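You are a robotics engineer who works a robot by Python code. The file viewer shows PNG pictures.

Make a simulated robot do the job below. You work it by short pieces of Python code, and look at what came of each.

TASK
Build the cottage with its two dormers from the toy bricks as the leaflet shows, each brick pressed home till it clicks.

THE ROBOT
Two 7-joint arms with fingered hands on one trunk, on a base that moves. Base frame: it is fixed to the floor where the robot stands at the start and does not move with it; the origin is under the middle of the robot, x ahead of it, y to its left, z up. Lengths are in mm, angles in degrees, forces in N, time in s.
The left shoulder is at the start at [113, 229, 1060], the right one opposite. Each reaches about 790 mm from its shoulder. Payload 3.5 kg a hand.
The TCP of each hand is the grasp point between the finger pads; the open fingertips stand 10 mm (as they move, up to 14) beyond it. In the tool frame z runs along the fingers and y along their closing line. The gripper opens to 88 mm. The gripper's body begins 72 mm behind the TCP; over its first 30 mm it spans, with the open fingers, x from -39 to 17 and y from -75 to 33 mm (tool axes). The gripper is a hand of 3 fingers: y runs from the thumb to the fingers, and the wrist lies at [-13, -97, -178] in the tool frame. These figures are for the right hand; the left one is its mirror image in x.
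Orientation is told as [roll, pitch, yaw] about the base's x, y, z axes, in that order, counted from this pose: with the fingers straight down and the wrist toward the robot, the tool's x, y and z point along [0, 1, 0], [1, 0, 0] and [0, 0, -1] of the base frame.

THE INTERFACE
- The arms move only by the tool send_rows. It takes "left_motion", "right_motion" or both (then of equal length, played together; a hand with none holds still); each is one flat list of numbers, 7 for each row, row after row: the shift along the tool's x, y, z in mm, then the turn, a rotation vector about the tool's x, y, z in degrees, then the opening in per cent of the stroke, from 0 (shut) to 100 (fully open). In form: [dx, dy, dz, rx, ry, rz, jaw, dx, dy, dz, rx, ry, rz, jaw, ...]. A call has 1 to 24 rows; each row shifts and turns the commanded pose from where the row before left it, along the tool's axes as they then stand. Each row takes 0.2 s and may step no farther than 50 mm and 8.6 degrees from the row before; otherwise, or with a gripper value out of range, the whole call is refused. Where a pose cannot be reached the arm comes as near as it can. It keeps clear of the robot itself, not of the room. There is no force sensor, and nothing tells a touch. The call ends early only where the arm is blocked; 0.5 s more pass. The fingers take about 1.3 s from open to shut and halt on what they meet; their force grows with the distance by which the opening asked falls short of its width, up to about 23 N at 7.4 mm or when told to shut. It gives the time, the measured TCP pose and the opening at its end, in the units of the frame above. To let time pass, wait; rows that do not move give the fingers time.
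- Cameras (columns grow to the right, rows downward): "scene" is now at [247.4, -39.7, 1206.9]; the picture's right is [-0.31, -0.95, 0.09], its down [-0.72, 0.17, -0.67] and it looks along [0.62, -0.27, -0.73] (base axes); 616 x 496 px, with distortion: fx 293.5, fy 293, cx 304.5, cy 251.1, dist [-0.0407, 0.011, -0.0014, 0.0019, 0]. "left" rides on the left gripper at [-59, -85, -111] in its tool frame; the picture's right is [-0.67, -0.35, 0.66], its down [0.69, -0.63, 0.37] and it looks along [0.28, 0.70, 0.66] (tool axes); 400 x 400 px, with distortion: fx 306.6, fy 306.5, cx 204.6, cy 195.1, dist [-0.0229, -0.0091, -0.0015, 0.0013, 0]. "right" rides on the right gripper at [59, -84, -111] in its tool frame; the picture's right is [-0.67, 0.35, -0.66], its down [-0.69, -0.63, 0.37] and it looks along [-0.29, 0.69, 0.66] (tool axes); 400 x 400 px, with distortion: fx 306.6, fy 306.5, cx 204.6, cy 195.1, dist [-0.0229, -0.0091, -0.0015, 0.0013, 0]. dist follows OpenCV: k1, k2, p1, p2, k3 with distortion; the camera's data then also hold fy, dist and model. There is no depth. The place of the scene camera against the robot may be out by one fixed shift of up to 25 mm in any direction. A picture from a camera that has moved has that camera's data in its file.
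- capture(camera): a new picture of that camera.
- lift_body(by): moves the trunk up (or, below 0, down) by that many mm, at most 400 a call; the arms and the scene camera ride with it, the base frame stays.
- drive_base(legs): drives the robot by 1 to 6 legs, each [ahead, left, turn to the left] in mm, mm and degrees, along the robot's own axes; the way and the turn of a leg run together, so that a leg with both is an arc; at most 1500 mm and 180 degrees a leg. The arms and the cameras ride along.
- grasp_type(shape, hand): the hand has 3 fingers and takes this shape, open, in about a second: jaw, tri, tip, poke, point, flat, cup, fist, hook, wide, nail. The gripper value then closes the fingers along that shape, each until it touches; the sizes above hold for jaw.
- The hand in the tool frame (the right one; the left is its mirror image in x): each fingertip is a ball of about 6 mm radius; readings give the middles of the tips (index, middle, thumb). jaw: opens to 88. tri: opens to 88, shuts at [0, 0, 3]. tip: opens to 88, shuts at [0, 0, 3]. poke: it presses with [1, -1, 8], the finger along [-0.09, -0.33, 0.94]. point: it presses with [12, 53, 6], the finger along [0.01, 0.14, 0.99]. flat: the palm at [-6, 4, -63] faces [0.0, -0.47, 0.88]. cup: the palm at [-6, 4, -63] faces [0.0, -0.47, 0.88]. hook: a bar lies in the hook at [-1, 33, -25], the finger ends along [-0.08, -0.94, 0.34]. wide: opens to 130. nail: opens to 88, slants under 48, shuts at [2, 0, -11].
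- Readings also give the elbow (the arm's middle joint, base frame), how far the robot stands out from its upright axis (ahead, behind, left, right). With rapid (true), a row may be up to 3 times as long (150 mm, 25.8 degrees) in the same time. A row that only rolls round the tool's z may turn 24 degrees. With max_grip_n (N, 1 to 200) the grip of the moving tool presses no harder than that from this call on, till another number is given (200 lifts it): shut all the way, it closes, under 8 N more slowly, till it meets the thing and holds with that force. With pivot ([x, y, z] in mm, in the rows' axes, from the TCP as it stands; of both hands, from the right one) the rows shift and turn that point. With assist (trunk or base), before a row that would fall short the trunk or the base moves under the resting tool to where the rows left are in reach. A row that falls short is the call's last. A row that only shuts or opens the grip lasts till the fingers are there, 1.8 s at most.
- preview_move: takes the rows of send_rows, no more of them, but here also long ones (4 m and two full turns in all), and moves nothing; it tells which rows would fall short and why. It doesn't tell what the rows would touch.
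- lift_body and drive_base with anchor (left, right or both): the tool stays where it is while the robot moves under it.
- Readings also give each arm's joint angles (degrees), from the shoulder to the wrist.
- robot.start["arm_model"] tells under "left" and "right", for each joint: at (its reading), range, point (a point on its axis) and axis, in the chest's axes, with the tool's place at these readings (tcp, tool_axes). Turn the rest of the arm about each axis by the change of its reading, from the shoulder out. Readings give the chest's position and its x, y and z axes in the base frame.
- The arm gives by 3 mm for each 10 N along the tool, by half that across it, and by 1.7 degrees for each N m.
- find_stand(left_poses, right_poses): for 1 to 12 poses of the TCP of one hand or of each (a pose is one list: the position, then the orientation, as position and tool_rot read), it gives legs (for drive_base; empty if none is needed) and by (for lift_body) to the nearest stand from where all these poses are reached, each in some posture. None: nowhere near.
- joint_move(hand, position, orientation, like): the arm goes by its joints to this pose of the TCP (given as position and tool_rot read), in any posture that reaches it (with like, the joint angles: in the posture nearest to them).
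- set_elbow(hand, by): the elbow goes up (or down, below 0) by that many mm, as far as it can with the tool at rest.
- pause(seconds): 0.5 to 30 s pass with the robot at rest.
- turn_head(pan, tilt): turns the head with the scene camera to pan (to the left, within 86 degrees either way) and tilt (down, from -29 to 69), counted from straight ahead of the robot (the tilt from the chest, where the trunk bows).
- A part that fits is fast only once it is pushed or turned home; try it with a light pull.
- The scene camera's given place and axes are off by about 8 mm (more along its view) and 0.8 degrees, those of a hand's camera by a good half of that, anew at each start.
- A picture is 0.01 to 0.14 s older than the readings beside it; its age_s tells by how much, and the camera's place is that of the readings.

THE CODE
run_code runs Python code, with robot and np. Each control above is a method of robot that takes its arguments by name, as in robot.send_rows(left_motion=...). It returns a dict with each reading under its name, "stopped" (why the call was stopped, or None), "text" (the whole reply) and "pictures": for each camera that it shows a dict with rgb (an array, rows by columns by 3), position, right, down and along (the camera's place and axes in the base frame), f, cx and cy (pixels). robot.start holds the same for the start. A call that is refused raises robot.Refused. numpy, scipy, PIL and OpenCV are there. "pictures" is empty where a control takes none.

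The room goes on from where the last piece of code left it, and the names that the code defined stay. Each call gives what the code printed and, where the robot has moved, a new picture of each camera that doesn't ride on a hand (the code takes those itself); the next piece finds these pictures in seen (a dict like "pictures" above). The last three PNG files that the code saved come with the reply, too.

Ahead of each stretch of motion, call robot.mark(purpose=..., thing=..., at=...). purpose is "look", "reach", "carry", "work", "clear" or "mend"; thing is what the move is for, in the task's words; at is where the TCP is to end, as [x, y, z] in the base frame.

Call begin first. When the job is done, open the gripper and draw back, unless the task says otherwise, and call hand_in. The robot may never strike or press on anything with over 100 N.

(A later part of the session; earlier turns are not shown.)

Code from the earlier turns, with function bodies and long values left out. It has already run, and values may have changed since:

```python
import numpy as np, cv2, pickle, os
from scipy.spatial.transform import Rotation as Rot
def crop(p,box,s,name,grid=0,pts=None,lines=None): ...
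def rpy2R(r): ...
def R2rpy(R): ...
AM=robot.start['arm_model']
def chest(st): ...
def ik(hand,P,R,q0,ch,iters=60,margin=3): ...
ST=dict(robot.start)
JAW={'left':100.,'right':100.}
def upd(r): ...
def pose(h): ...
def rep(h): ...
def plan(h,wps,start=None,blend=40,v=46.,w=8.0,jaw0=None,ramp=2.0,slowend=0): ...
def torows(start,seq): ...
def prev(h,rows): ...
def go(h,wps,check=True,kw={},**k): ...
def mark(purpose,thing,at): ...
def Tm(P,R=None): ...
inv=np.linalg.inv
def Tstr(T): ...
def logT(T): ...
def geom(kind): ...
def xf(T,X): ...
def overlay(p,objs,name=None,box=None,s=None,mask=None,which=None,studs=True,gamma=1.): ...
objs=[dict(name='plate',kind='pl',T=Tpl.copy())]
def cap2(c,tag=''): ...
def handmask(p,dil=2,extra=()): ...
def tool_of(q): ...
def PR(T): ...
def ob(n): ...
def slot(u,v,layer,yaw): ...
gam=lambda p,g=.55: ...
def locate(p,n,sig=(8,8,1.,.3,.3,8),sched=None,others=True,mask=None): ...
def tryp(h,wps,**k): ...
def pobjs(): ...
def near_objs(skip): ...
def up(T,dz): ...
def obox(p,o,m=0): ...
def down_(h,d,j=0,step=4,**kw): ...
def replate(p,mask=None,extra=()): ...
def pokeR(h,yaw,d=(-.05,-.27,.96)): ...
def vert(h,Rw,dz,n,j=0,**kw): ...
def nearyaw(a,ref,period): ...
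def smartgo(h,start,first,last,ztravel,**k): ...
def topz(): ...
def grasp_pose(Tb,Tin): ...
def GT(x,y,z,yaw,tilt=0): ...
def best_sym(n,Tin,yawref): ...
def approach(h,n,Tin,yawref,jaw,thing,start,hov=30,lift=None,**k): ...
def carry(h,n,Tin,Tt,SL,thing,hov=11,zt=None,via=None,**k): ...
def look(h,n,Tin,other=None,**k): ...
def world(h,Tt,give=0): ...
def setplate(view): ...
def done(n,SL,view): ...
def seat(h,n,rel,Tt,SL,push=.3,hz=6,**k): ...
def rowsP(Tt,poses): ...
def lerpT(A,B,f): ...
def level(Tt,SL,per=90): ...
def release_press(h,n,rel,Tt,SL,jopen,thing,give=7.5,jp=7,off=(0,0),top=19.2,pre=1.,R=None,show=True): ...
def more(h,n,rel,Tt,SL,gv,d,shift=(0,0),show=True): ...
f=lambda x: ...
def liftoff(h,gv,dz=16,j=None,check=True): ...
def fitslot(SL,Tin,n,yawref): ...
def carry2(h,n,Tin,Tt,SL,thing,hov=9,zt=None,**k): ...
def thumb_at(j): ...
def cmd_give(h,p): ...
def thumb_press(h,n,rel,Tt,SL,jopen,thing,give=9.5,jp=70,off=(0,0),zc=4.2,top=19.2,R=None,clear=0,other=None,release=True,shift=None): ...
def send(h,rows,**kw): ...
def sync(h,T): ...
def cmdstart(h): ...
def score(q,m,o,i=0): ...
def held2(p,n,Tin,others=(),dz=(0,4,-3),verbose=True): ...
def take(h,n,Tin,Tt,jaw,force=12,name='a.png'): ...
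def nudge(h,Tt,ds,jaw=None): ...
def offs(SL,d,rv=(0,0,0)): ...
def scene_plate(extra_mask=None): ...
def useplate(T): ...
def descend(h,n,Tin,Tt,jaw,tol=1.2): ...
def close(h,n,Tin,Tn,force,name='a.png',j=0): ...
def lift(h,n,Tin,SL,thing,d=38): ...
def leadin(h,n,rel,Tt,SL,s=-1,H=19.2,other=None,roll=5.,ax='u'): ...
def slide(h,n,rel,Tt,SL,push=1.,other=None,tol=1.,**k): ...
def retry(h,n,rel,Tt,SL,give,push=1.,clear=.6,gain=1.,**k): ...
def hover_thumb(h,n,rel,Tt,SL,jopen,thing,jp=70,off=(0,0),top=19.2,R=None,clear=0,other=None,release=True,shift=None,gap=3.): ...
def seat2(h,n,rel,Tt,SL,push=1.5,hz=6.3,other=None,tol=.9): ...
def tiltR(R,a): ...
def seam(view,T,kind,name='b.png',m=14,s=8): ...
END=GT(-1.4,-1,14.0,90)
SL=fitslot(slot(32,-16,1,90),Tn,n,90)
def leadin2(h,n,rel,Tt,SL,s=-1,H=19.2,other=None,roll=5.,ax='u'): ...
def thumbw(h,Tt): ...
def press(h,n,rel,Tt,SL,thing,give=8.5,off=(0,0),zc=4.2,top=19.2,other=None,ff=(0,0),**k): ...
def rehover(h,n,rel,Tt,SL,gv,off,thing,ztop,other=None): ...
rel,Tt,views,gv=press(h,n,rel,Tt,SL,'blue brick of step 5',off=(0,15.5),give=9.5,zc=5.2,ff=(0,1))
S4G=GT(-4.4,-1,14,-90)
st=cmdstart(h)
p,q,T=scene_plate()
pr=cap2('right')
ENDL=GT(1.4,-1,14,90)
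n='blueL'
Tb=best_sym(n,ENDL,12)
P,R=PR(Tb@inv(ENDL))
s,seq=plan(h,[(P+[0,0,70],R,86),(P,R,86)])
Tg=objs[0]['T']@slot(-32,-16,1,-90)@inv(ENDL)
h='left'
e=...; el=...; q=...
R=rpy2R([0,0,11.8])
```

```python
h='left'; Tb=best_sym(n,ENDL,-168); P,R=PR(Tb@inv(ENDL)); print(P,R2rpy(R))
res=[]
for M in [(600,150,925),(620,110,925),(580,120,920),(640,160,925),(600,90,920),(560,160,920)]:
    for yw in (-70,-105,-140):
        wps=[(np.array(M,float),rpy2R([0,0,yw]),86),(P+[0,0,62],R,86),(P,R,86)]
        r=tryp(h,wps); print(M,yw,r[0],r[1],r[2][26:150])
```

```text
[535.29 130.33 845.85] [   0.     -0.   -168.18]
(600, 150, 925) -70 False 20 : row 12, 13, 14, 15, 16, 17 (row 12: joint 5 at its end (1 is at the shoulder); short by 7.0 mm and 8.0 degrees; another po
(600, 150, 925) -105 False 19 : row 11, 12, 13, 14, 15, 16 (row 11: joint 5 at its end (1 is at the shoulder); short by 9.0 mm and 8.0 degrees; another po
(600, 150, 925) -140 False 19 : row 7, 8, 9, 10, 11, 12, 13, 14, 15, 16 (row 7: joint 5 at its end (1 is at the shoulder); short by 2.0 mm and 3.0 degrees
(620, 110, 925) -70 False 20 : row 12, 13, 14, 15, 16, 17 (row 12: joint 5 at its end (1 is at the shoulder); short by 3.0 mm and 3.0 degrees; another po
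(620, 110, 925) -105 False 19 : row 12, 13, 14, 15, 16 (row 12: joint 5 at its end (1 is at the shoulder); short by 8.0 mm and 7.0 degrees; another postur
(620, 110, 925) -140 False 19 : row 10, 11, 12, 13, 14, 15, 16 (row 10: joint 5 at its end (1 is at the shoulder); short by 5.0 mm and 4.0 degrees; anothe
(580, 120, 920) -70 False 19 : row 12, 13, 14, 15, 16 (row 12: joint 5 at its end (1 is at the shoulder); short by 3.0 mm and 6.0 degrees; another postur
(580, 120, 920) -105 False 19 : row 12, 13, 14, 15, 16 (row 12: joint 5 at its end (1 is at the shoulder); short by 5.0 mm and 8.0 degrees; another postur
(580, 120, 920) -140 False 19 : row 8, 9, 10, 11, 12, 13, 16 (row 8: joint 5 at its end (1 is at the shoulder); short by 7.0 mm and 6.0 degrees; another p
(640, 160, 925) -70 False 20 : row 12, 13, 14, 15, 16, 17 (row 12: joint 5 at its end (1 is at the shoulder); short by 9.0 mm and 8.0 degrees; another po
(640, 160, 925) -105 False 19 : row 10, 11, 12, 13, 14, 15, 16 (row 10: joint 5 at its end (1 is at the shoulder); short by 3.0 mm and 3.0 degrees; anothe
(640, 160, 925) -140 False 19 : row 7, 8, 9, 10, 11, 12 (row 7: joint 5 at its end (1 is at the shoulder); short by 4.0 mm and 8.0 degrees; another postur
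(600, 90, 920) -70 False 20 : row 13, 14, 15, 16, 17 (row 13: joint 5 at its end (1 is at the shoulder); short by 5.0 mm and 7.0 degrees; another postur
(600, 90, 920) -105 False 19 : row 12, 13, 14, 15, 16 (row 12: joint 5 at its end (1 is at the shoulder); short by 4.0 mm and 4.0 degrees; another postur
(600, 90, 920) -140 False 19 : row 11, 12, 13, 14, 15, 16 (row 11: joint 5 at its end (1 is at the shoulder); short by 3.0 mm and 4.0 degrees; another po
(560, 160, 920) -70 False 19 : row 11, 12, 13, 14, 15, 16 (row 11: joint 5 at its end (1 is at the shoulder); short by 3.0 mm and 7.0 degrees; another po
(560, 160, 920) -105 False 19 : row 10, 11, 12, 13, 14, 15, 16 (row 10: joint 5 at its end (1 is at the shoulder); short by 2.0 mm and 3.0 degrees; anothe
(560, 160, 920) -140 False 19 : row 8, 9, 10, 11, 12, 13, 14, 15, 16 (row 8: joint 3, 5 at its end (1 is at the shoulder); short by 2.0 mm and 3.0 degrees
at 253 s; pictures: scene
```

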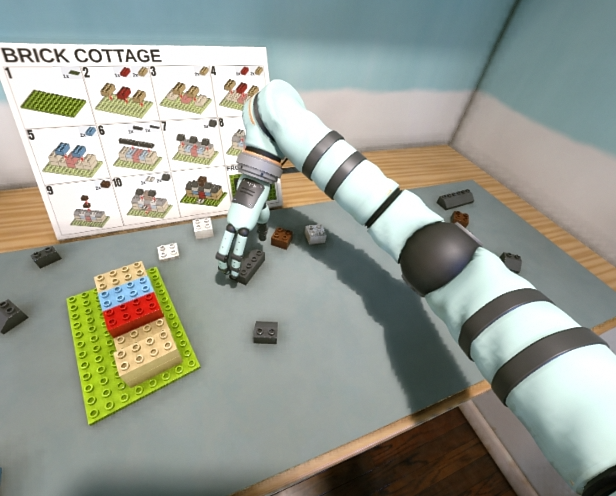

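```python
def lean(R,ax,a): return R@Rot.from_euler(ax,a,degrees=True).as_matrix()
for ax in 'xy':
    for a in (-16,-8,8,16):
        Rl=lean(R,ax,a)
        wps=[(np.array([590,140,925.]),lean(rpy2R([0,0,-105]),ax,a),86),(P+[0,0,62],Rl,86),(P+[0,0,32],Rl,86)]
        r=tryp(h,wps); r2=tryp(h,wps+[(P,R,86)]); r3=tryp(h,wps+[(P,lean(R,ax,a/2),86)]); print(ax,a,r[0],r2[0],r3[0],r2[2][26:130],ik(h,P+[0,0,32],Rl,[98,83,-85,127,150,-103,-77],chest(ST))[:2])
```

```text
x -16 False False False : row 7, 8, 9, 10, 11, 12, 13, 14, 15, 16, 17 (row 7: joint 3, 5 at its end (1 is at the shoulder); shor (array([ 111.18,   87.53, -101.54,  129.4 ,  161.  ,  -97.91,  -82.42]), np.float64(64.8335345104092))
x -8 False False False : row 8, 9, 10, 11, 12, 13, 14, 15, 16, 17 (row 8: joint 3, 5 at its end (1 is at the shoulder); short b (array([ 113.27,   87.18, -101.06,  130.24,  161.  ,  -97.8 ,  -81.79]), np.float64(40.317920324642444))
x 8 False False False : row 15, 17 (row 15: joint 5 at its end (1 is at the shoulder); short by 4.0 mm and 4.0 degrees; anothe (array([ 103.5 ,   87.67,  -83.04,  133.51,  159.84, -103.09,  -72.51]), np.float64(0.04421947510370152))
x 16 True True True  (array([104.08,  89.59, -81.15, 139.16, 151.97, -99.39, -69.47]), np.float64(0.18730065964622566))
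y -16 False False False : row 7, 8, 9, 10, 13, 14, 15, 16, 17 (row 7: joint 5 at its end (1 is at the shoulder); short by 9.0 mm (array([ 119.85,   77.34, -105.23,  129.44,  161.  , -103.72,  -64.93]), np.float64(24.196406059772258))
y -8 False False False : row 10, 11, 12, 13, 14, 15, 16, 17 (row 10: joint 5 at its end (1 is at the shoulder); short by 7.0 mm (array([ 119.35,   82.19, -104.49,  130.22,  161.  , -100.55,  -73.19]), np.float64(19.82662759891753))
y 8 False False False : row 13, 14, 15, 16, 17 (row 13: joint 5 at its end (1 is at the shoulder); short by 6.0 mm and 7.0 deg (array([ 115.62,   91.72, -101.84,  131.94,  161.  ,  -93.82,  -90.56]), np.float64(15.893968582280877))
y 16 False False False : row 13, 14, 15, 16, 17 (row 13: joint 5 at its end (1 is at the shoulder); short by 6.0 mm and 7.0 deg (array([ 119.65,   95.11, -108.58,  132.62,  161.  ,  -87.79, -102.31]), np.float64(17.26365074545002))
at 253 s; pictures: scene
```

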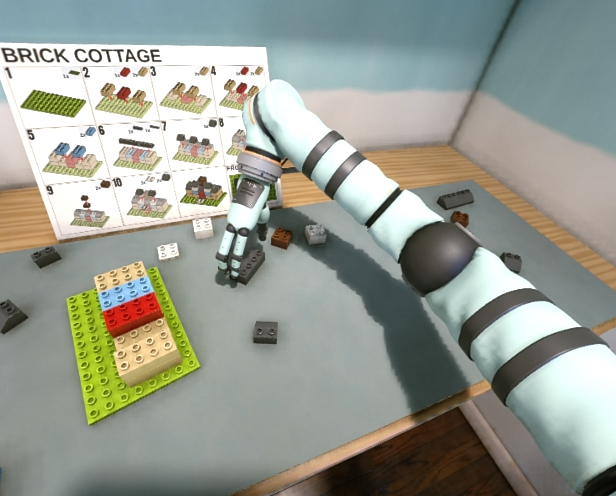

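```python
cp,cR=chest(ST); print(cp,robot.start['chest position'],robot.start['chest axes'],robot.start.get('trunk travel left (down, up)'))
def margin(h,q):
    rg=np.array(AM[h]['range']); return np.minimum(q-rg[:,0],rg[:,1]-q)
for dz,dp,dx in [(0,0,0),(60,0,0),(60,-5,-15),(100,0,0),(100,-8,-25),(150,0,0),(150,-12,-40)]:
    ch=(cp+[dx,0,dz],Rot.from_euler('y',dp,degrees=True).as_matrix()@cR); out=[]
    for Rr,q0 in ((R,[98,83,-85,127,140,-103,-77]),(rpy2R([0,0,11.8]),[60,120,-40,135,120,-60,30])):
        for hz in (0,62):
            best=None
            for mg in (20,14,8,3):
                q,e,el=ik(h,P+[0,0,hz],Rr,q0,ch,margin=mg)
                if e<1: best=mg; break
            out.append(best)
    print(dz,dp,out)
```

```text
[ 262.8 -105.2 1038.7] [57.6, -1.3, 1037.9] [[0.9587, 0.0003, -0.2843], [0.0, 1.0, 0.0012], [0.2843, -0.0011, 0.9587]] [-125.0, 330.0]
0 0 [3, None, None, None]
60 0 [14, 3, None, None]
60 -5 [14, None, None, None]
100 0 [20, 8, None, None]
100 -8 [14, 8, None, None]
150 0 [20, 14, None, None]
150 -12 [20, 14, None, None]
at 253 s; pictures: none, as the robot has not moved
```

```python
h='right'; Tb=best_sym(n,END,12); P,R=PR(Tb@inv(END)); print(P,R2rpy(R))
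P0,R0_=pose(h); SLb=fitslot(slot(-32,-16,1,90),END,n,90); Pg,Rg=PR(objs[0]['T']@SLb@inv(END))
w1=[(P0+[-10,10,45],None,86),(np.array([620,-30,925.]),rpy2R([0,0,65]),86),(P+[0,0,66],R,86),(P,R,86)]
print(tryp(h,w1))
w2=w1+[(P+[0,0,70],R,86),(Pg+[0,0,52],Rg,86),(Pg,Rg,86)]
print(tryp(h,w2))
for d in ([8,8,-3],[-8,8,-3],[-8,-8,-3]): print(tryp(h,w1+[(P+d,lean(R,'z',-5),86)]))
```

```text
[537.24 130.73 845.85] [-0.    0.   11.82]
(False, 21, "right hand would fall short: row 19 (row 19: the arm would meet the robot's body; short by 17.0 mm and 3.0 degrees; no clear posture reaches the last pose from here; it does with the base 0.0 mm ahead and 100.0 to the left; it doe")
(False, 34, "right hand would fall short: row 13, 14 (row 13: the arm would meet the robot's body; short by 17.0 mm and 6.0 degrees; another posture of the arm reaches the last pose; with assist the robot looks for a place from which the rows ")
(False, 21, "right hand would fall short: row 19 (row 19: the arm would meet the robot's body; short by 36.0 mm and 1.0 degrees; the last pose is in reach with the trunk moved by 100.0 mm; with assist the robot looks for a place from which the")
(False, 21, "right hand would fall short: row 19 (row 19: the arm would meet the robot's body; short by 36.0 mm and 1.0 degrees; no clear posture reaches the last pose from here; it does with the base 0.0 mm ahead and 100.0 to the left; it doe")
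(False, 21, "right hand would fall short: row 19 (row 19: the arm would meet the robot's body; short by 36.0 mm and 1.0 degrees; the last pose is in reach with the trunk moved by 50.0 mm; with assist the robot looks for a place from which the ")
at 253 s; pictures: scene
```

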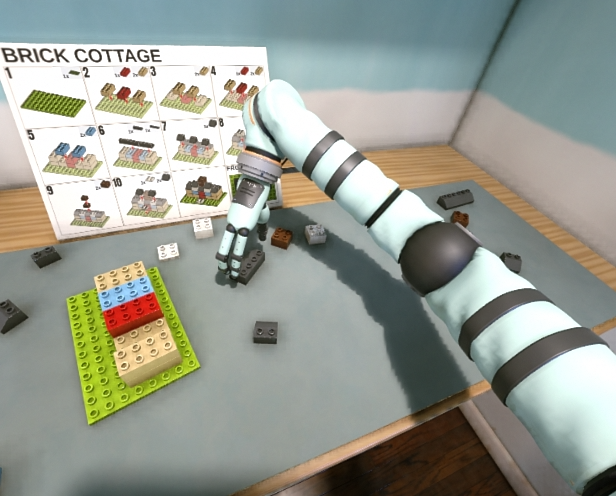

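```python
h='left'; n='blueL'; Tb=best_sym(n,ENDL,-168); P,R=PR(Tb@inv(ENDL))
mark('reach','second blue brick of step 5',P)
r=upd(robot.lift_body(by=100)); print(r['text'])
wps=[(P+[10,5,75],R,86),(P+[0,0,34],R,86)]
print(tryp(h,wps)); print(tryp(h,wps+[(P,R,86)]))
```

```text
clock: 255.0
left_position: [629.1, 215.4, 1040.0]
left_tool_rot: [-5.5, -4.8, -43.1]
left_gripper_width: 87.6
left_shape: jaw
left_fingertips: [[-4.9, 48.6, 1.9], [8.8, 49.8, 2.2], [0.0, -50.0, 1.0]]
left_joint angles: [66.1, 111.2, -59.5, 120.0, 141.3, -49.1, -12.6]
left_elbow: [299.7, 413.3, 1251.1]
right_position: [778.0, -167.8, 974.5]
right_tool_rot: [-0.4, -1.4, 138.7]
right_gripper_width: 76.2
right_shape: jaw
right_fingertips: [[5.1, 44.5, 2.5], [-8.8, 45.0, 2.7], [0.6, -44.7, 2.9]]
right_joint angles: [94.7, 12.6, -35.7, 13.7, 145.2, -145.6, -56.2]
right_elbow: [572.6, -287.2, 1154.9]
trunk travel left (down, up): [-225.0, 229.0]
robot x, y, heading: [203.0, -107.3, -0.1]
stands out: [712.0, 262.0, 598.0, 303.0]
chest position: [221.2, -105.5, 1147.4]
chest axes: [[0.9897, -0.0002, -0.1428], [0.0, 1.0, -0.0019], [0.1428, 0.0019, 0.9897]]
head pan, tilt: [-18.6, 31.8]
(True, 19, 'every row is in reach')
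(True, 20, 'every row is in reach')
at 255 s; pictures: scene
```

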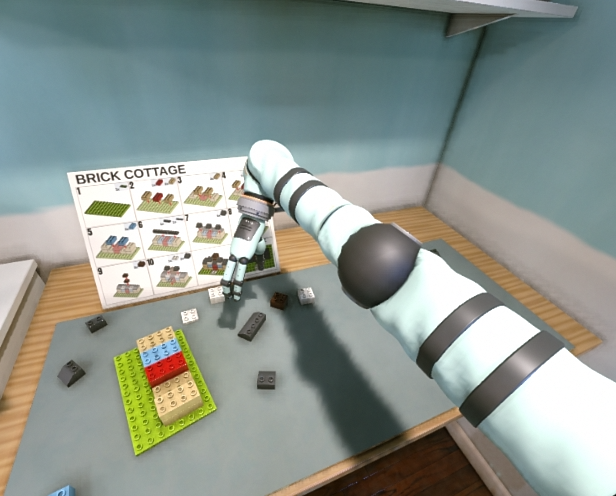

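```python
R12=rpy2R([0,0,11.8]); print(tryp(h,[(P+[10,5,75],R12,86),(P,R12,86)]))
SLb=fitslot(slot(-32,-16,1,90),ENDL,n,-90); Pg,Rg=PR(objs[0]['T']@SLb@inv(ENDL))
print(tryp(h,[(P+[10,5,75],R,86),(P,R,86),(P+[0,0,72],R,86),(Pg+[0,0,52],Rg,86),(Pg,Rg,86)]))
go(h,[(P+[10,5,75],R,86),(P+[0,0,36],R,86)],blend=25)
p=cap2(h,'hover '+n); q,o=locate(p,n); ob(n)['T']=o[0]['T']; overlay(q,o,'a.png',which=[0],s=3,gamma=.7,mask=handmask(p)); Tt=tool_of(q); print('in tool',Tstr(inv(Tt)@o[0]['T']))
crop(gam(p,.7),(0,0,400,400),2,'b.png')
```

```text
(False, 11, 'left hand would fall short: row 7, 8, 9 (row 7: joint 1, 4 at its end (1 is at the shoulder); short by 19.0 mm and 6.0 degrees; the last pose is in reach with the trunk moved by 50.0 mm; with assist the robot looks for a place fro')
(True, 33, 'every row is in reach')
19 rows; err [ 0.91 -0.83 -0.15]
left t 259.3 P [536.2, 129.5, 881.7] rot [0.1, 0.2, -167.9] w 72.8 tips [[-5.2, 43.2, 3.9], [9.2, 44.2, 2.9], [-0.3, -45.3, 2.0]] q [64.2, 69.0, -66.1, 114.7, 150.8, -113.4, -73.1] stopped None
blueL [536.40 127.78 831.36 | 0.02 -0.01 -168.32] moved [ 0.43  1.32 -0.49  0.02 -0.01 -0.14] sd [0.19 0.13 0.24 0.19 0.18 0.11] last 0.03 md 10.7 n 7837
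in tool [1.60 -0.75 49.45 | 179.81 0.23 90.38]
at 259 s; pictures: scene, a.png, b.png
```

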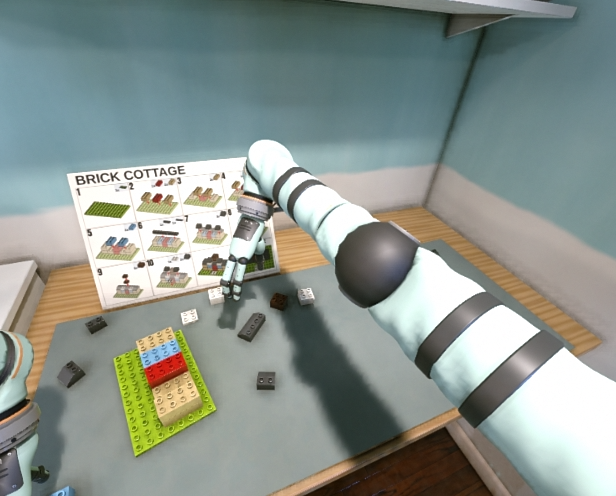

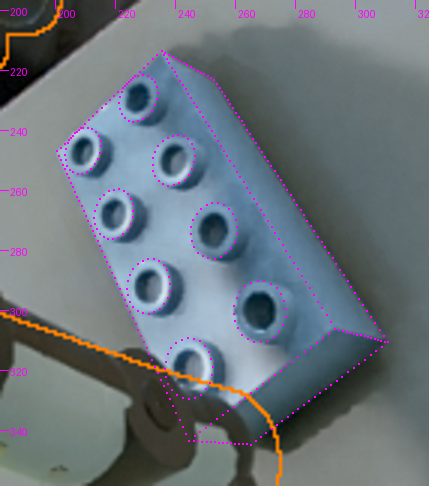

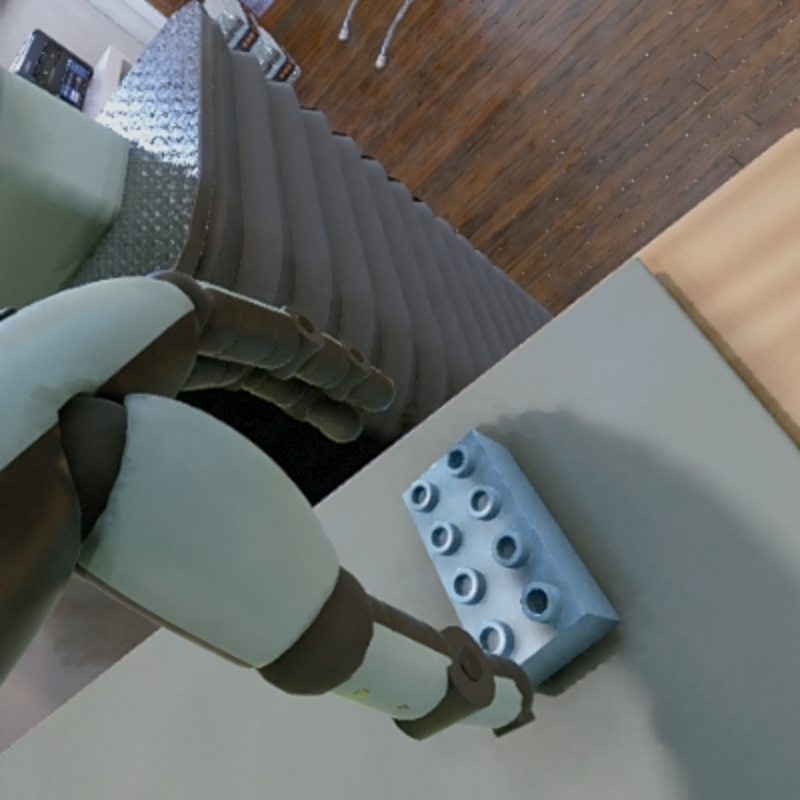

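```python
def close(h,n,Tin,Tn,force,name='a.png',j=0,force2=None):
    d=Tn[:3,3]-Tin[:3,3]; rows=[[*d,0,0,0,JAW[h]]] if abs(d[2])>1 or np.abs(d[:2]).max()>2.5 else []
    send(h,rows+[[0,0,0,0,0,0,j]],max_grip_n=force); rep(h)
    if force2: send(h,[[0,0,0,0,0,0,0]],max_grip_n=force2); rep(h)
    p=cap2(h,'grip '+n); q,o,Tn=held2(p,n,Tm([0,-1,.5])@Tin,dz=(0,3,-2)); t=np.array(ST[h+'_fingertips']); print('tips apart %.1f'%(t[:2,1].mean()-t[2,1]))
    overlay(q,o,name,box=(90,160,320,380),s=3,gamma=.7); return tool_of(q),Tn
Tt,Tn=descend(h,n,ENDL,Tt,86)
Tt,Tn=close(h,n,ENDL,Tn,9,j=40,force2=17)
```

```text
left t 260.7 P [534.5, 129.1, 846.6] rot [-0.3, 0.1, -168.3] w 72.8 tips [[-5.2, 43.2, 3.9], [9.2, 44.2, 2.9], [-0.3, -45.3, 2.0]] q [60.2, 66.0, -66.7, 112.2, 145.1, -111.9, -75.4] stopped None
in hand [2.58 -0.92 15.95 | -179.34 1.06 90.21] md 8.7 world [535.42 127.57 830.81 | 0.56 -0.84 -168.42]
left t 262.5 P [534.2, 127.0, 844.4] rot [-0.3, 0.1, -168.3] w 59.7 tips [[-5.2, 35.8, 3.2], [9.3, 36.2, 3.2], [0.8, -35.6, 3.2]] q [60.0, 65.7, -66.7, 112.0, 144.8, -111.8, -75.5] stopped None
left t 263.0 P [534.2, 127.0, 844.4] rot [-0.3, 0.1, -168.3] w 58.1 tips [[-4.9, 35.4, 2.8], [9.3, 36.2, 3.2], [0.1, -35.1, 3.4]] q [60.0, 65.7, -66.7, 112.0, 144.8, -111.8, -75.5] stopped None
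in hand [1.94 1.27 13.47 | -179.39 1.09 90.66] md 7.2 world [534.48 125.80 830.99 | 0.48 -0.96 -168.90]
tips apart 70.9
at 263 s; pictures: scene, a.png
```

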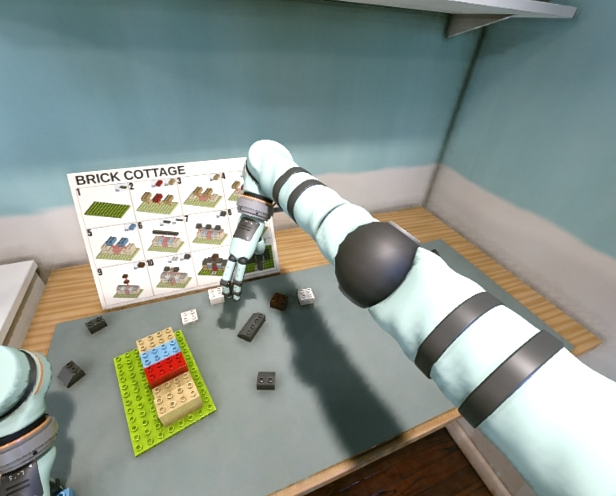

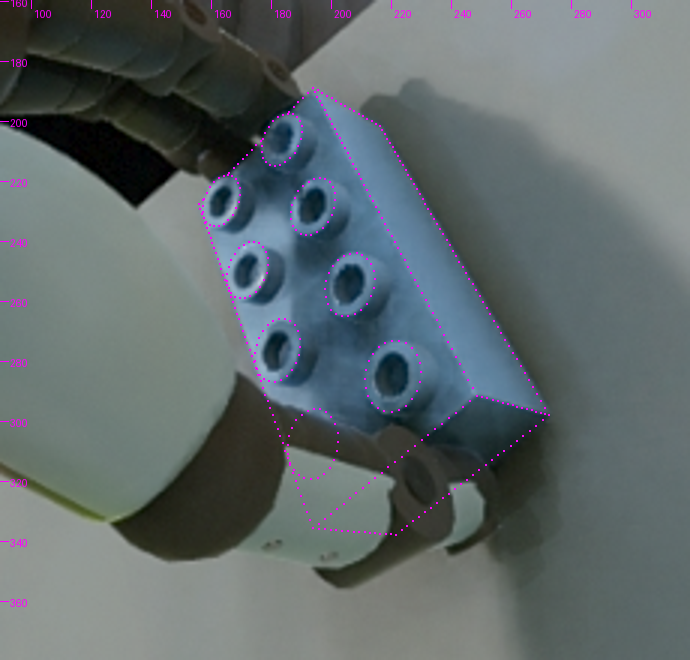

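```python
SL=fitslot(slot(-32,-16,1,90),Tn,n,-90); print(Tstr(SL))
Tt,Tn=lift(h,n,Tn,SL,'second blue brick of step 5')
```

```text
[-32.00 -16.00 25.60 | 0.00 0.00 -90.00]
left t 264.4 P [534.1, 128.5, 883.0] rot [-0.3, 0.2, -168.3] w 57.9 tips [[-4.9, 35.4, 2.8], [9.3, 36.2, 3.2], [0.1, -35.1, 3.4]] q [64.5, 68.9, -66.5, 115.0, 150.8, -113.6, -72.8] stopped None
in hand [1.59 0.92 13.20 | -179.86 1.07 90.54] md 7.4 world [534.07 127.65 868.74 | 0.05 -0.89 -168.78]
tips apart 70.9
at 264 s; pictures: scene, b.png
```

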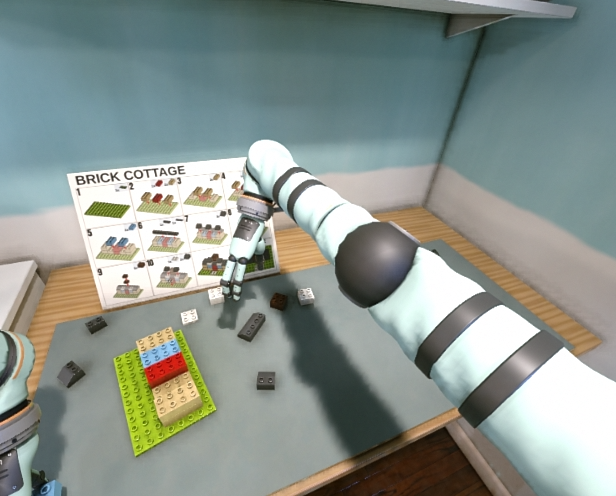

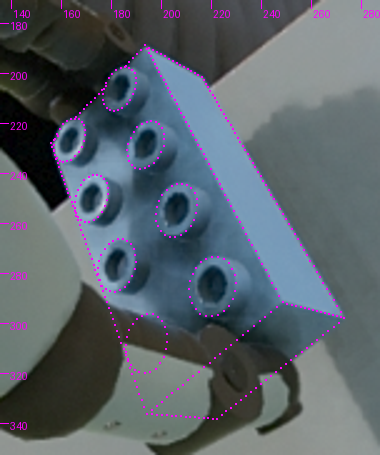

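```python
Tin=Tn
carry2(h,n,Tin,Tt,SL,'second blue brick of step 5',hov=32,v=44)
rel,Tt,views=look(h,n,Tin,sig=(3,3,3,3,3,3)); print('off',logT(inv(SL)@rel)); setplate(views[0])
overlay(views[1][0],pobjs()+[dict(kind='b4',T=rel)],'b.png',s=4,mask=views[1][1])
```

```text
goal [671.02 -14.34 870.67] [ -0.13   1.07 -72.72]
16 rows; err [ 0.58 -2.36  0.93]
left t 268.0 P [671.6, -16.7, 903.6] rot [-0.3, 1.1, -72.8] w 57.9 tips [[-4.9, 35.4, 2.8], [9.3, 36.2, 3.2], [0.1, -35.1, 3.4]] q [74.4, 59.6, -70.5, 109.4, 102.8, -55.5, 4.6] stopped None
plate in left [ 1.9   0.19 -0.06  0.05 -0.11 -0.09] sd [0.02 0.03 0.04] last 0.03 md 8.9
plate in right [ 1.18 -3.32  1.37 -0.13 -0.15 -0.1 ] sd [0.32 0.49 0.52] last 0.02 md 8.5
blueL [-33.29 -17.24 57.77 | 0.20 0.82 -89.56] moved [-0.64 -0.16  0.18  0.41  0.83  0.41] sd [0.17 0.09 0.16 0.16 0.16 0.11] last 0.03 md 0.0 n 0
in hand [1.43 0.28 13.04 | -179.45 0.24 90.12]
tool [-34.64 -17.22 70.82 | -178.93 0.34 0.57]
off [ 1.24 -1.29 32.17  0.2   0.82  0.44]
plate [700.50 10.75 831.79 | 0.05 -0.11 16.66]
at 268 s; pictures: scene, a.png, b.png
```

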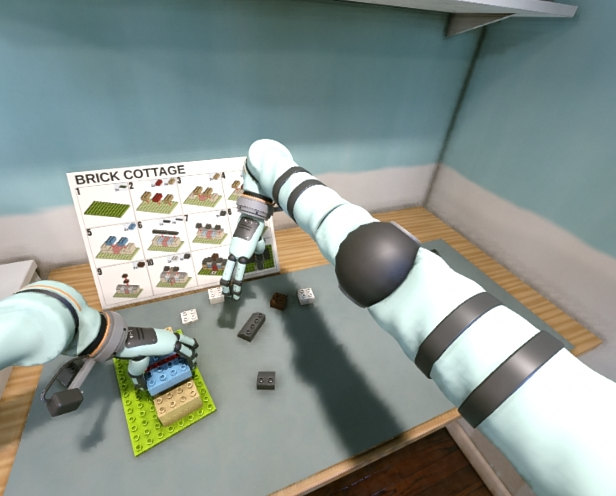

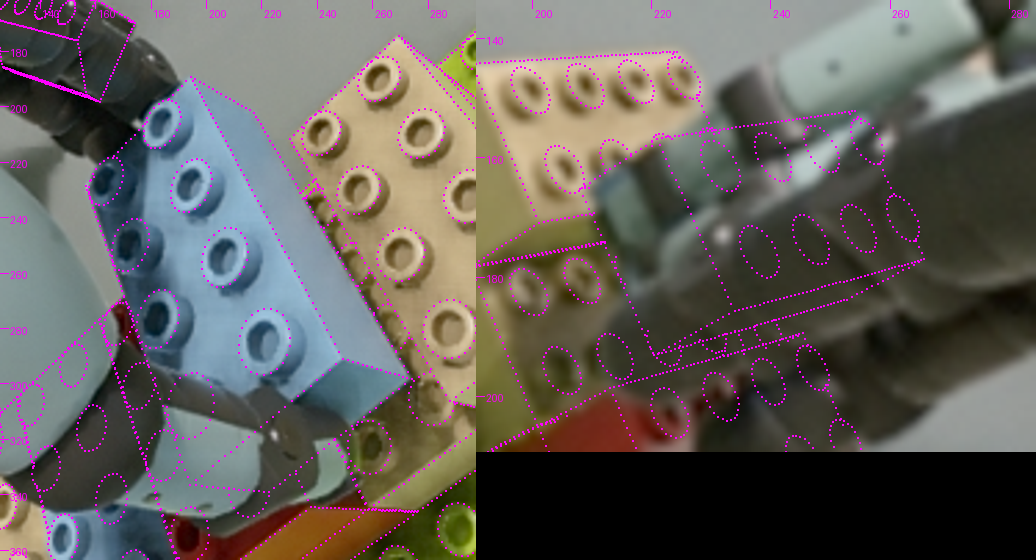

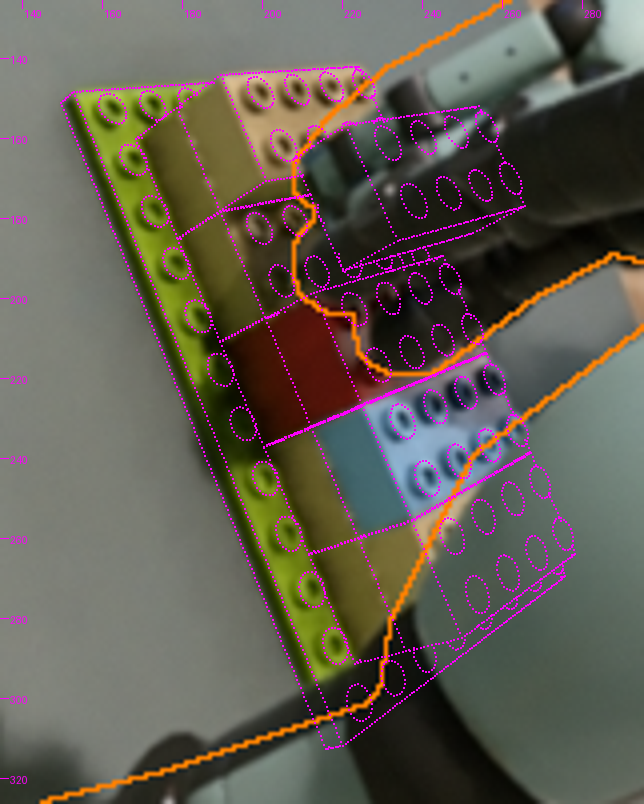

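```python
rel,Tt,views=leadin2(h,n,rel,Tt,SL)
```

```text
left t 269.2 P [673.1, -14.8, 894.5] rot [4.7, 0.3, -73.2] w 57.9 tips [[-4.9, 35.4, 2.8], [9.3, 36.2, 3.2], [0.1, -35.1, 3.4]] q [72.4, 60.2, -70.7, 112.2, 93.7, -52.8, 6.6] stopped None
plate in left [-1.02  0.05 -1.06 -0.01 -0.03  0.17] sd [0.02 0.03 0.03] last 0.02 md 8.2
plate in right [-0.79 -2.86  1.12  0.03 -0.12  0.04] sd [0.3  0.47 0.48] last 0.03 md 8.7
blueL [-30.93 -15.83 48.14 | 4.56 -0.13 -89.93] moved [-0.03 -0.24 -0.05 -0.63 -0.04  0.08] sd [0.19 0.1  0.18 0.18 0.19 0.13] last 0.04 md 0.0 n 0
in hand [1.20 0.25 13.10 | 179.91 0.29 90.04]
tool [-33.19 -15.62 61.10 | -179.85 -4.65 0.12]
off [-0.17  1.07 22.54  4.56 -0.13  0.08]
left t 270.8 P [672.0, -16.4, 887.8] rot [-0.1, 0.2, -73.2] w 57.8 tips [[-4.9, 35.4, 2.8], [10.4, 36.4, 3.2], [0.1, -35.1, 3.4]] q [72.0, 58.9, -70.6, 108.4, 101.0, -53.4, 2.2] stopped None
plate in left [ 0.18 -0.85  0.37 -0.02 -0.08  0.14] sd [0.02 0.03 0.03] last 0.03 md 8.0
plate in right [-0.8  -3.34  1.2  -0.09 -0.14 -0.  ] sd [0.3  0.47 0.48] last 0.00 md 8.0
blueL [-33.74 -17.20 42.09 | -8.05 -0.16 -90.15] moved [ 0.14 -0.95  0.42 -7.8  -0.1  -0.27] sd [0.21 0.15 0.18 0.21 0.18 0.14] last 0.03 md 0.0 n 0
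in hand [0.34 0.39 12.64 | 172.11 0.39 90.26]
tool [-34.05 -16.86 54.73 | -179.76 0.15 0.11]
off [ 1.2  -1.74 16.49 -8.05 -0.15 -0.16] bottom corners z [14.36 18.8  14.18 18.62]
plate [700.92 10.00 832.22 | -0.02 -0.08 16.80]
at 271 s; pictures: scene, a.png
```

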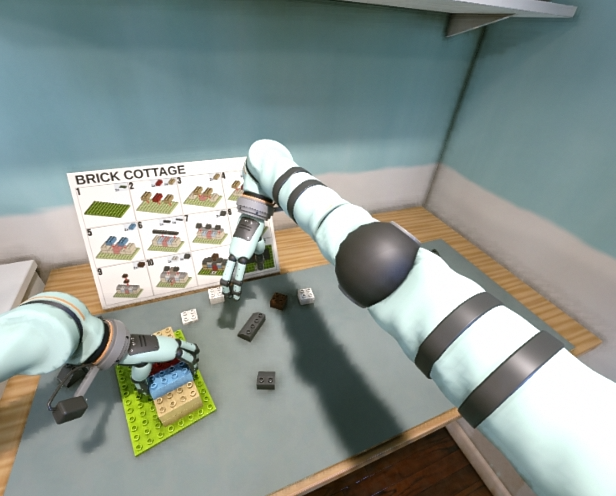

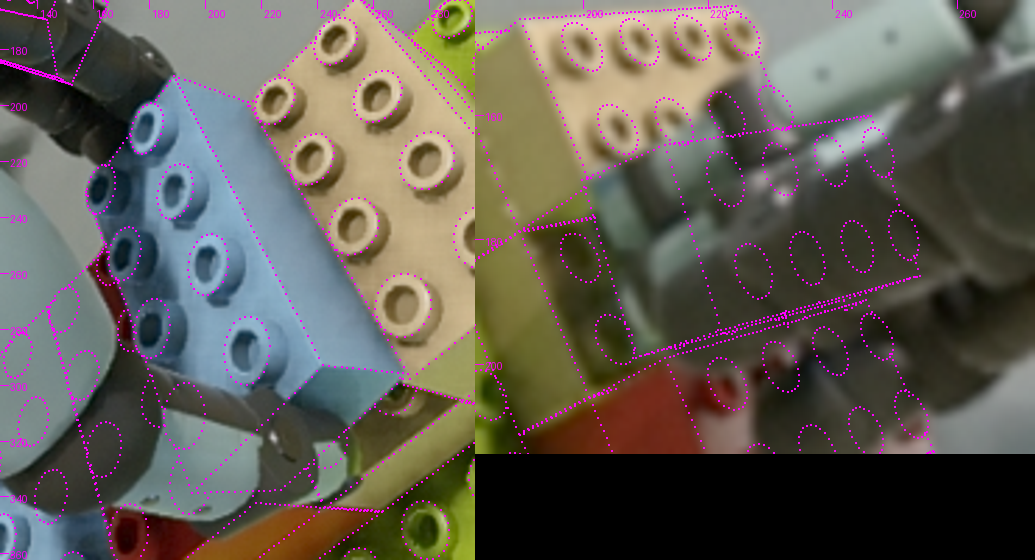

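```python
mark('carry','second blue brick of step 5',xf(objs[0]['T'],[-32,-16,42]))
nudge(h,Tt,[(0,0,2.6),(.4,.5,2.0),(1.4,.6,0)])
rel,Tt,views=look(h,n,inv(Tt)@rel,sig=(2,2,3,5,3,2)); A,B,_=geom('b4')[3]
print('off',logT(inv(SL)@rel),'corners',xf(rel,[(A,B,0),(A,-B,0),(-A,B,0),(-A,-B,0)])-SL[:3,3]); setplate(views[0])
```

```text
left t 271.9 P [671.9, -14.5, 887.2] rot [-0.1, 0.4, -73.2] w 58.0 tips [[-4.9, 35.4, 2.8], [8.0, 36.3, 3.3], [-1.9, -34.8, 3.2]] q [72.1, 59.2, -70.5, 108.3, 101.5, -53.6, 1.7] stopped None
plate in left [-0.39  0.13  0.47  0.07 -0.03 -0.05] sd [0.02 0.03 0.03] last 0.04 md 8.8
plate in right [-0.83 -2.6   1.31 -0.17 -0.13 -0.11] sd [0.31 0.48 0.49] last 0.03 md 8.7
blueL [-32.55 -13.95 43.90 | -2.24 0.70 -89.60] moved [-1.55 -0.7   0.98  5.73  0.68  0.68] sd [0.23 0.12 0.2  0.19 0.2  0.13] last 0.02 md 0.0 n 0
in hand [-0.34 -1.16 11.77 | 177.83 -0.36 89.66]
tool [-32.20 -15.17 55.66 | -179.66 0.08 0.07]
off [-2.05 -0.55 18.3  -2.25  0.69  0.41] corners [[ 15.51 -29.68  17.29]
 [-16.17 -29.91  18.53]
 [ 15.06  34.02  18.06]
 [-16.62  33.78  19.3 ]]
plate [700.50 10.00 832.32 | 0.07 -0.03 16.74]
at 272 s; pictures: scene, a.png
```

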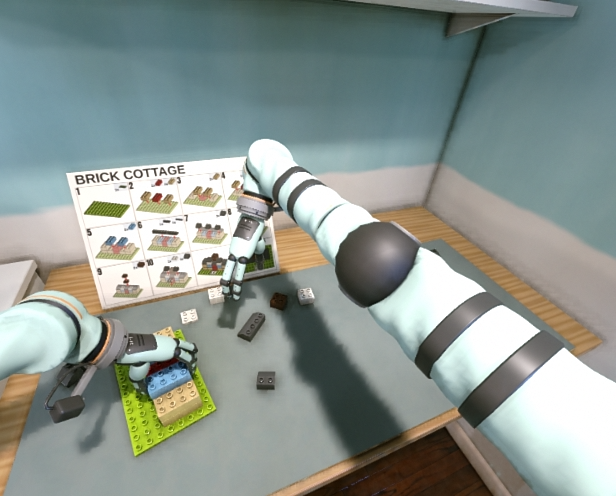

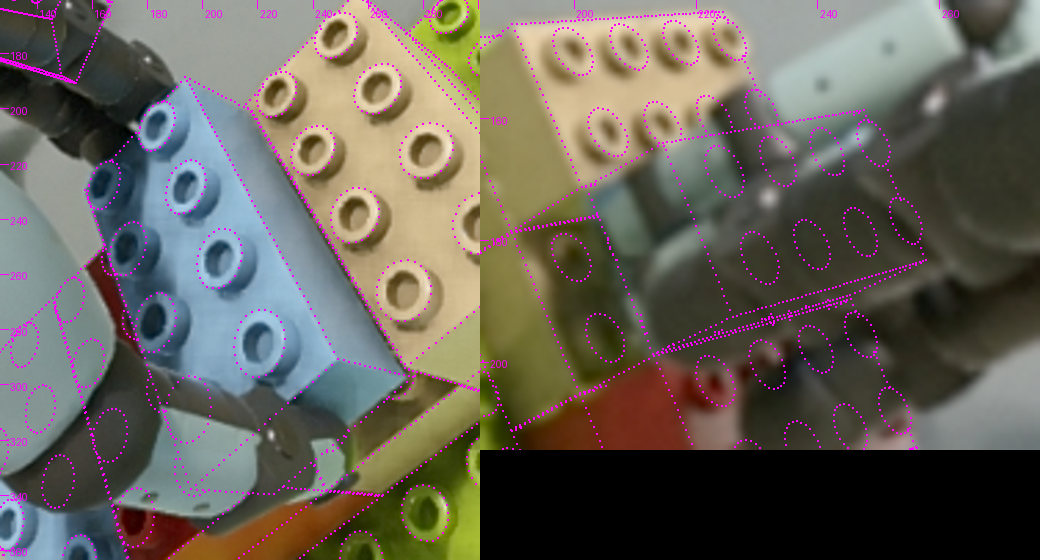

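```python
Tin=inv(Tt)@rel; e=np.array([1.,0,0]); a=np.array([0,1.,0]); Z=np.array([0,0,1.]); V=np.array([0,.5,0])
G=[offs(SL,.2*e+18.8*Z+V*2,4.5*a),offs(SL,1.*e+18.6*Z+V,4.5*a),offs(SL,1.*e+17.2*Z+V,3.2*a),offs(SL,.7*e+15.4*Z+V,1.5*a),offs(SL,.2*e+12.5*Z+V)]
send(h,rowsP(Tt,[(g@inv(Tin),JAW[h]) for g in G])); rep(h)
rel,Tt,views=look(h,n,Tin,sig=(2,2,3,5,3,2))
print('off',logT(inv(SL)@rel),'corners',xf(rel,[(A,B,0),(A,-B,0),(-A,B,0),(-A,-B,0)])-SL[:3,3]); setplate(views[0])
```

```text
left t 273.2 P [674.8, -15.9, 883.4] rot [2.2, -0.2, -73.7] w 58.0 tips [[-4.9, 35.4, 2.8], [8.8, 36.5, 3.9], [-1.9, -34.8, 3.2]] q [71.1, 59.3, -70.5, 109.4, 97.6, -52.2, 2.1] stopped None
plate in left [ 0.56 -0.09 -0.53  0.09 -0.02 -0.14] sd [0.02 0.03 0.03] last 0.01 md 8.4
plate in right [ 0.73 -2.59  1.17 -0.03 -0.05 -0.11] sd [0.3  0.48 0.49] last 0.01 md 8.2
blueL [-32.67 -15.39 38.52 | -1.69 -0.43 -90.15] moved [ 0.9  -0.02 -0.91 -1.73 -0.53 -0.26] sd [0.23 0.16 0.21 0.24 0.2  0.15] last 0.04 md 0.0 n 0
in hand [-0.40 -0.27 12.69 | 176.11 0.19 89.89]
tool [-32.76 -15.60 51.22 | 179.76 -2.20 -0.24]
off [-0.61 -0.67 12.92 -1.69 -0.43 -0.15] corners [[ 15.09 -31.28  12.69]
 [-16.6  -31.19  13.63]
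 [ 15.25  32.42  12.21]
 [-16.44  32.51  13.15]]
plate [701.06 10.08 831.32 | 0.09 -0.02 16.61]
at 273 s; pictures: scene, a.png
```

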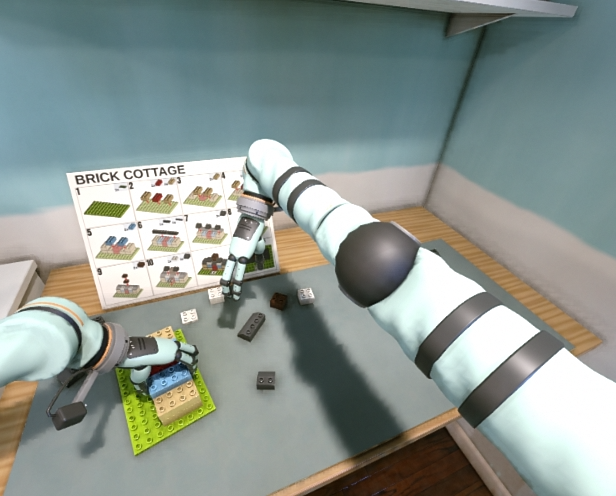

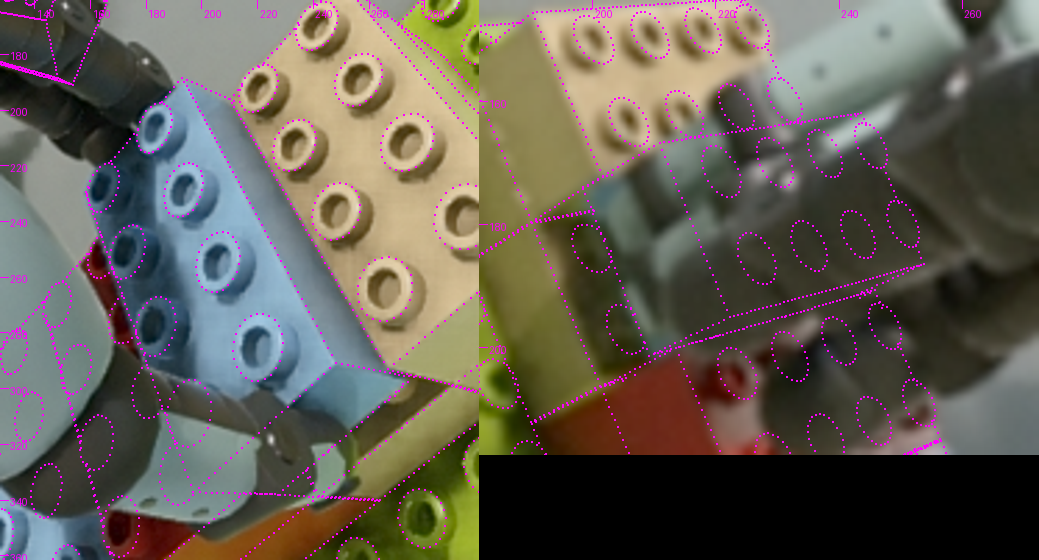

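```python
nudge(h,Tt,[(.1,-.2,-2),(.1,-.1,-3.5),(0,0,-3.2),(0,0,-1.8)])
rel,Tt,views=look(h,n,inv(Tt)@rel,rel0=up(SL,3.4),sig=(2,.3,3,3,3,.5))
print('off',logT(inv(SL)@rel)); setplate(views[0])
```

```text
left t 274.3 P [674.9, -16.7, 875.1] rot [2.2, -0.2, -73.7] w 57.7 tips [[-4.9, 35.4, 2.8], [8.8, 36.5, 3.9], [-0.4, -34.6, 3.2]] q [70.2, 58.4, -70.8, 108.5, 96.4, -51.5, 1.6] stopped None
plate in left [-0.3   1.36  0.39  0.08 -0.02  0.02] sd [0.02 0.02 0.02] last 0.02 md 8.4
plate in right [-1.3  -1.68  1.39 -0.12 -0.01  0.13] sd [0.31 0.49 0.49] last 0.02 md 8.4
blueL [-32.08 -16.94 29.76 | -0.22 -0.22 -90.14] moved [ 0.94 -0.12  0.76 -0.22 -0.21 -0.15] sd [0.2  0.16 0.18 0.27 0.19 0.13] last 0.01 md 0.0 n 0
in hand [0.39 -0.05 12.45 | 177.57 -0.08 89.96]
tool [-32.95 -16.92 42.19 | 179.70 -2.21 -0.17]
off [ 0.94 -0.08  4.16 -0.22 -0.22 -0.14]
plate [700.40 11.30 832.25 | 0.08 -0.02 16.63]
at 274 s; pictures: scene, a.png
```

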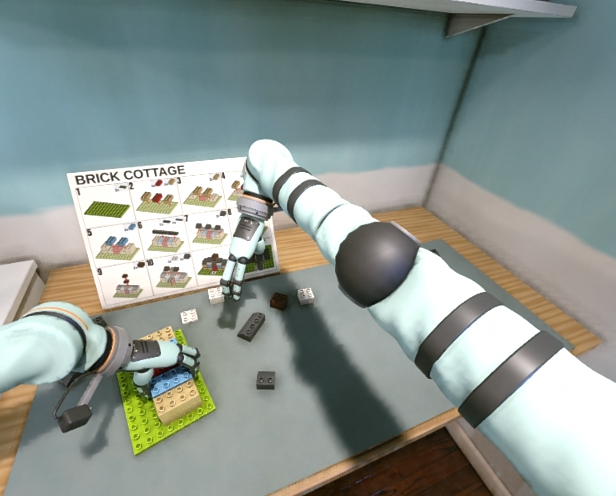

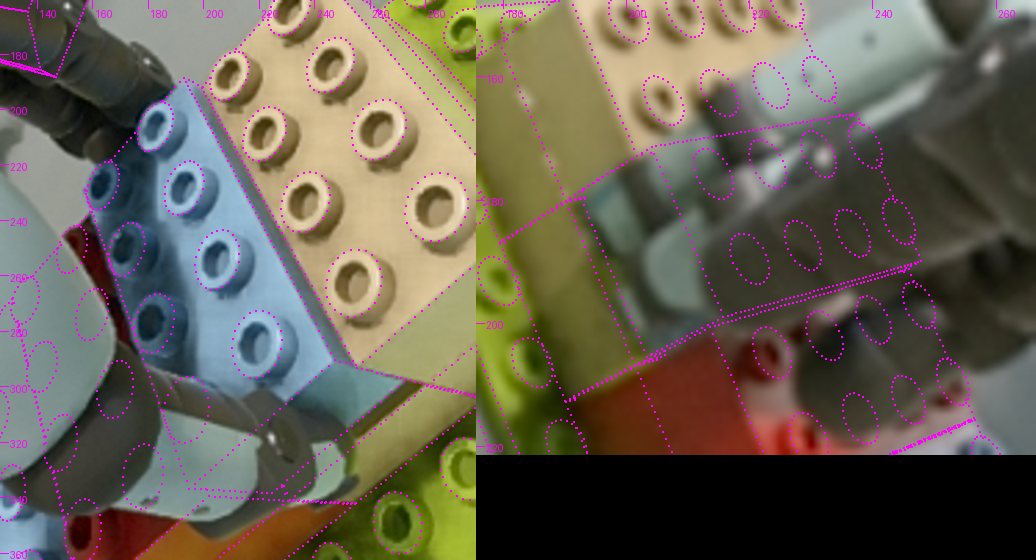

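```python
nudge(h,Tt,[(0,0,3.6),(0,.9,.4)])
rel,Tt,views=look(h,n,inv(Tt)@rel,rel0=up(SL,5.4),sig=(2,.3,3,3,3,.5),show=False); d=logT(inv(SL)@rel); print('off',d); dv=SL[1,3]-rel[1,3]
nudge(h,Tt,([(0,dv*.8,0)] if abs(dv)>.4 else [])+[(0,0,-(d[2]-1.8)*.6),(0,0,-(d[2]-1.8)*.4)])
rel,Tt,views=look(h,n,inv(Tt)@rel,rel0=up(SL,3.4),sig=(2,.3,3,3,3,.5)); print('off',logT(inv(SL)@rel)); setplate(views[0])
```

```text
left t 275.0 P [674.2, -14.0, 875.0] rot [2.2, -0.2, -73.7] w 57.8 tips [[-4.9, 35.4, 2.8], [8.8, 36.5, 3.9], [-0.4, -34.6, 3.2]] q [70.2, 58.8, -70.7, 109.0, 96.5, -51.5, 1.7] stopped None
plate in left [ 1.5  -0.81 -0.34 -0.   -0.01 -0.21] sd [0.02 0.03 0.02] last 0.02 md 7.6
plate in right [ 0.48 -2.98  1.29  0.02 -0.06 -0.19] sd [0.31 0.49 0.49] last 0.02 md 7.8
blueL [-32.46 -16.38 29.54 | -0.62 -0.48 -90.04] moved [ 0.39 -0.47 -1.46 -0.62 -0.48 -0.05] sd [0.19 0.17 0.18 0.26 0.18 0.13] last 0.01 md 0.0 n 0
in hand [0.53 0.19 13.19 | 177.22 0.23 90.07]
tool [-33.49 -16.14 42.70 | 179.75 -2.16 0.05]
off [ 0.38 -0.46  3.94 -0.62 -0.48 -0.04]
left t 275.8 P [673.9, -14.2, 875.2] rot [2.2, -0.2, -73.7] w 57.7 tips [[-4.9, 35.4, 2.8], [8.8, 36.5, 3.9], [-0.4, -34.6, 3.2]] q [70.1, 58.6, -70.7, 108.6, 96.6, -51.5, 1.4] stopped None
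plate in left [ 1.82 -1.55  0.43  0.   -0.04 -0.28] sd [0.02 0.02 0.02] last 0.03 md 8.2
plate in right [ 0.61 -1.87  0.37  0.06  0.04 -0.08] sd [0.31 0.5  0.5 ] last 0.01 md 7.6
blueL [-32.43 -16.44 29.16 | -0.89 -0.28 -90.02] moved [ 0.44 -0.45  0.15 -0.89 -0.28 -0.02] sd [0.19 0.17 0.18 0.27 0.18 0.13] last 0.02 md 0.0 n 0
in hand [0.50 0.19 12.87 | 176.93 0.04 90.01]
tool [-33.42 -16.19 42.00 | 179.76 -2.18 -0.00]
off [ 0.44 -0.43  3.56 -0.89 -0.28 -0.02]
plate [702.58 10.33 832.26 | 0.00 -0.04 16.35]
at 276 s; pictures: scene, a.png
```

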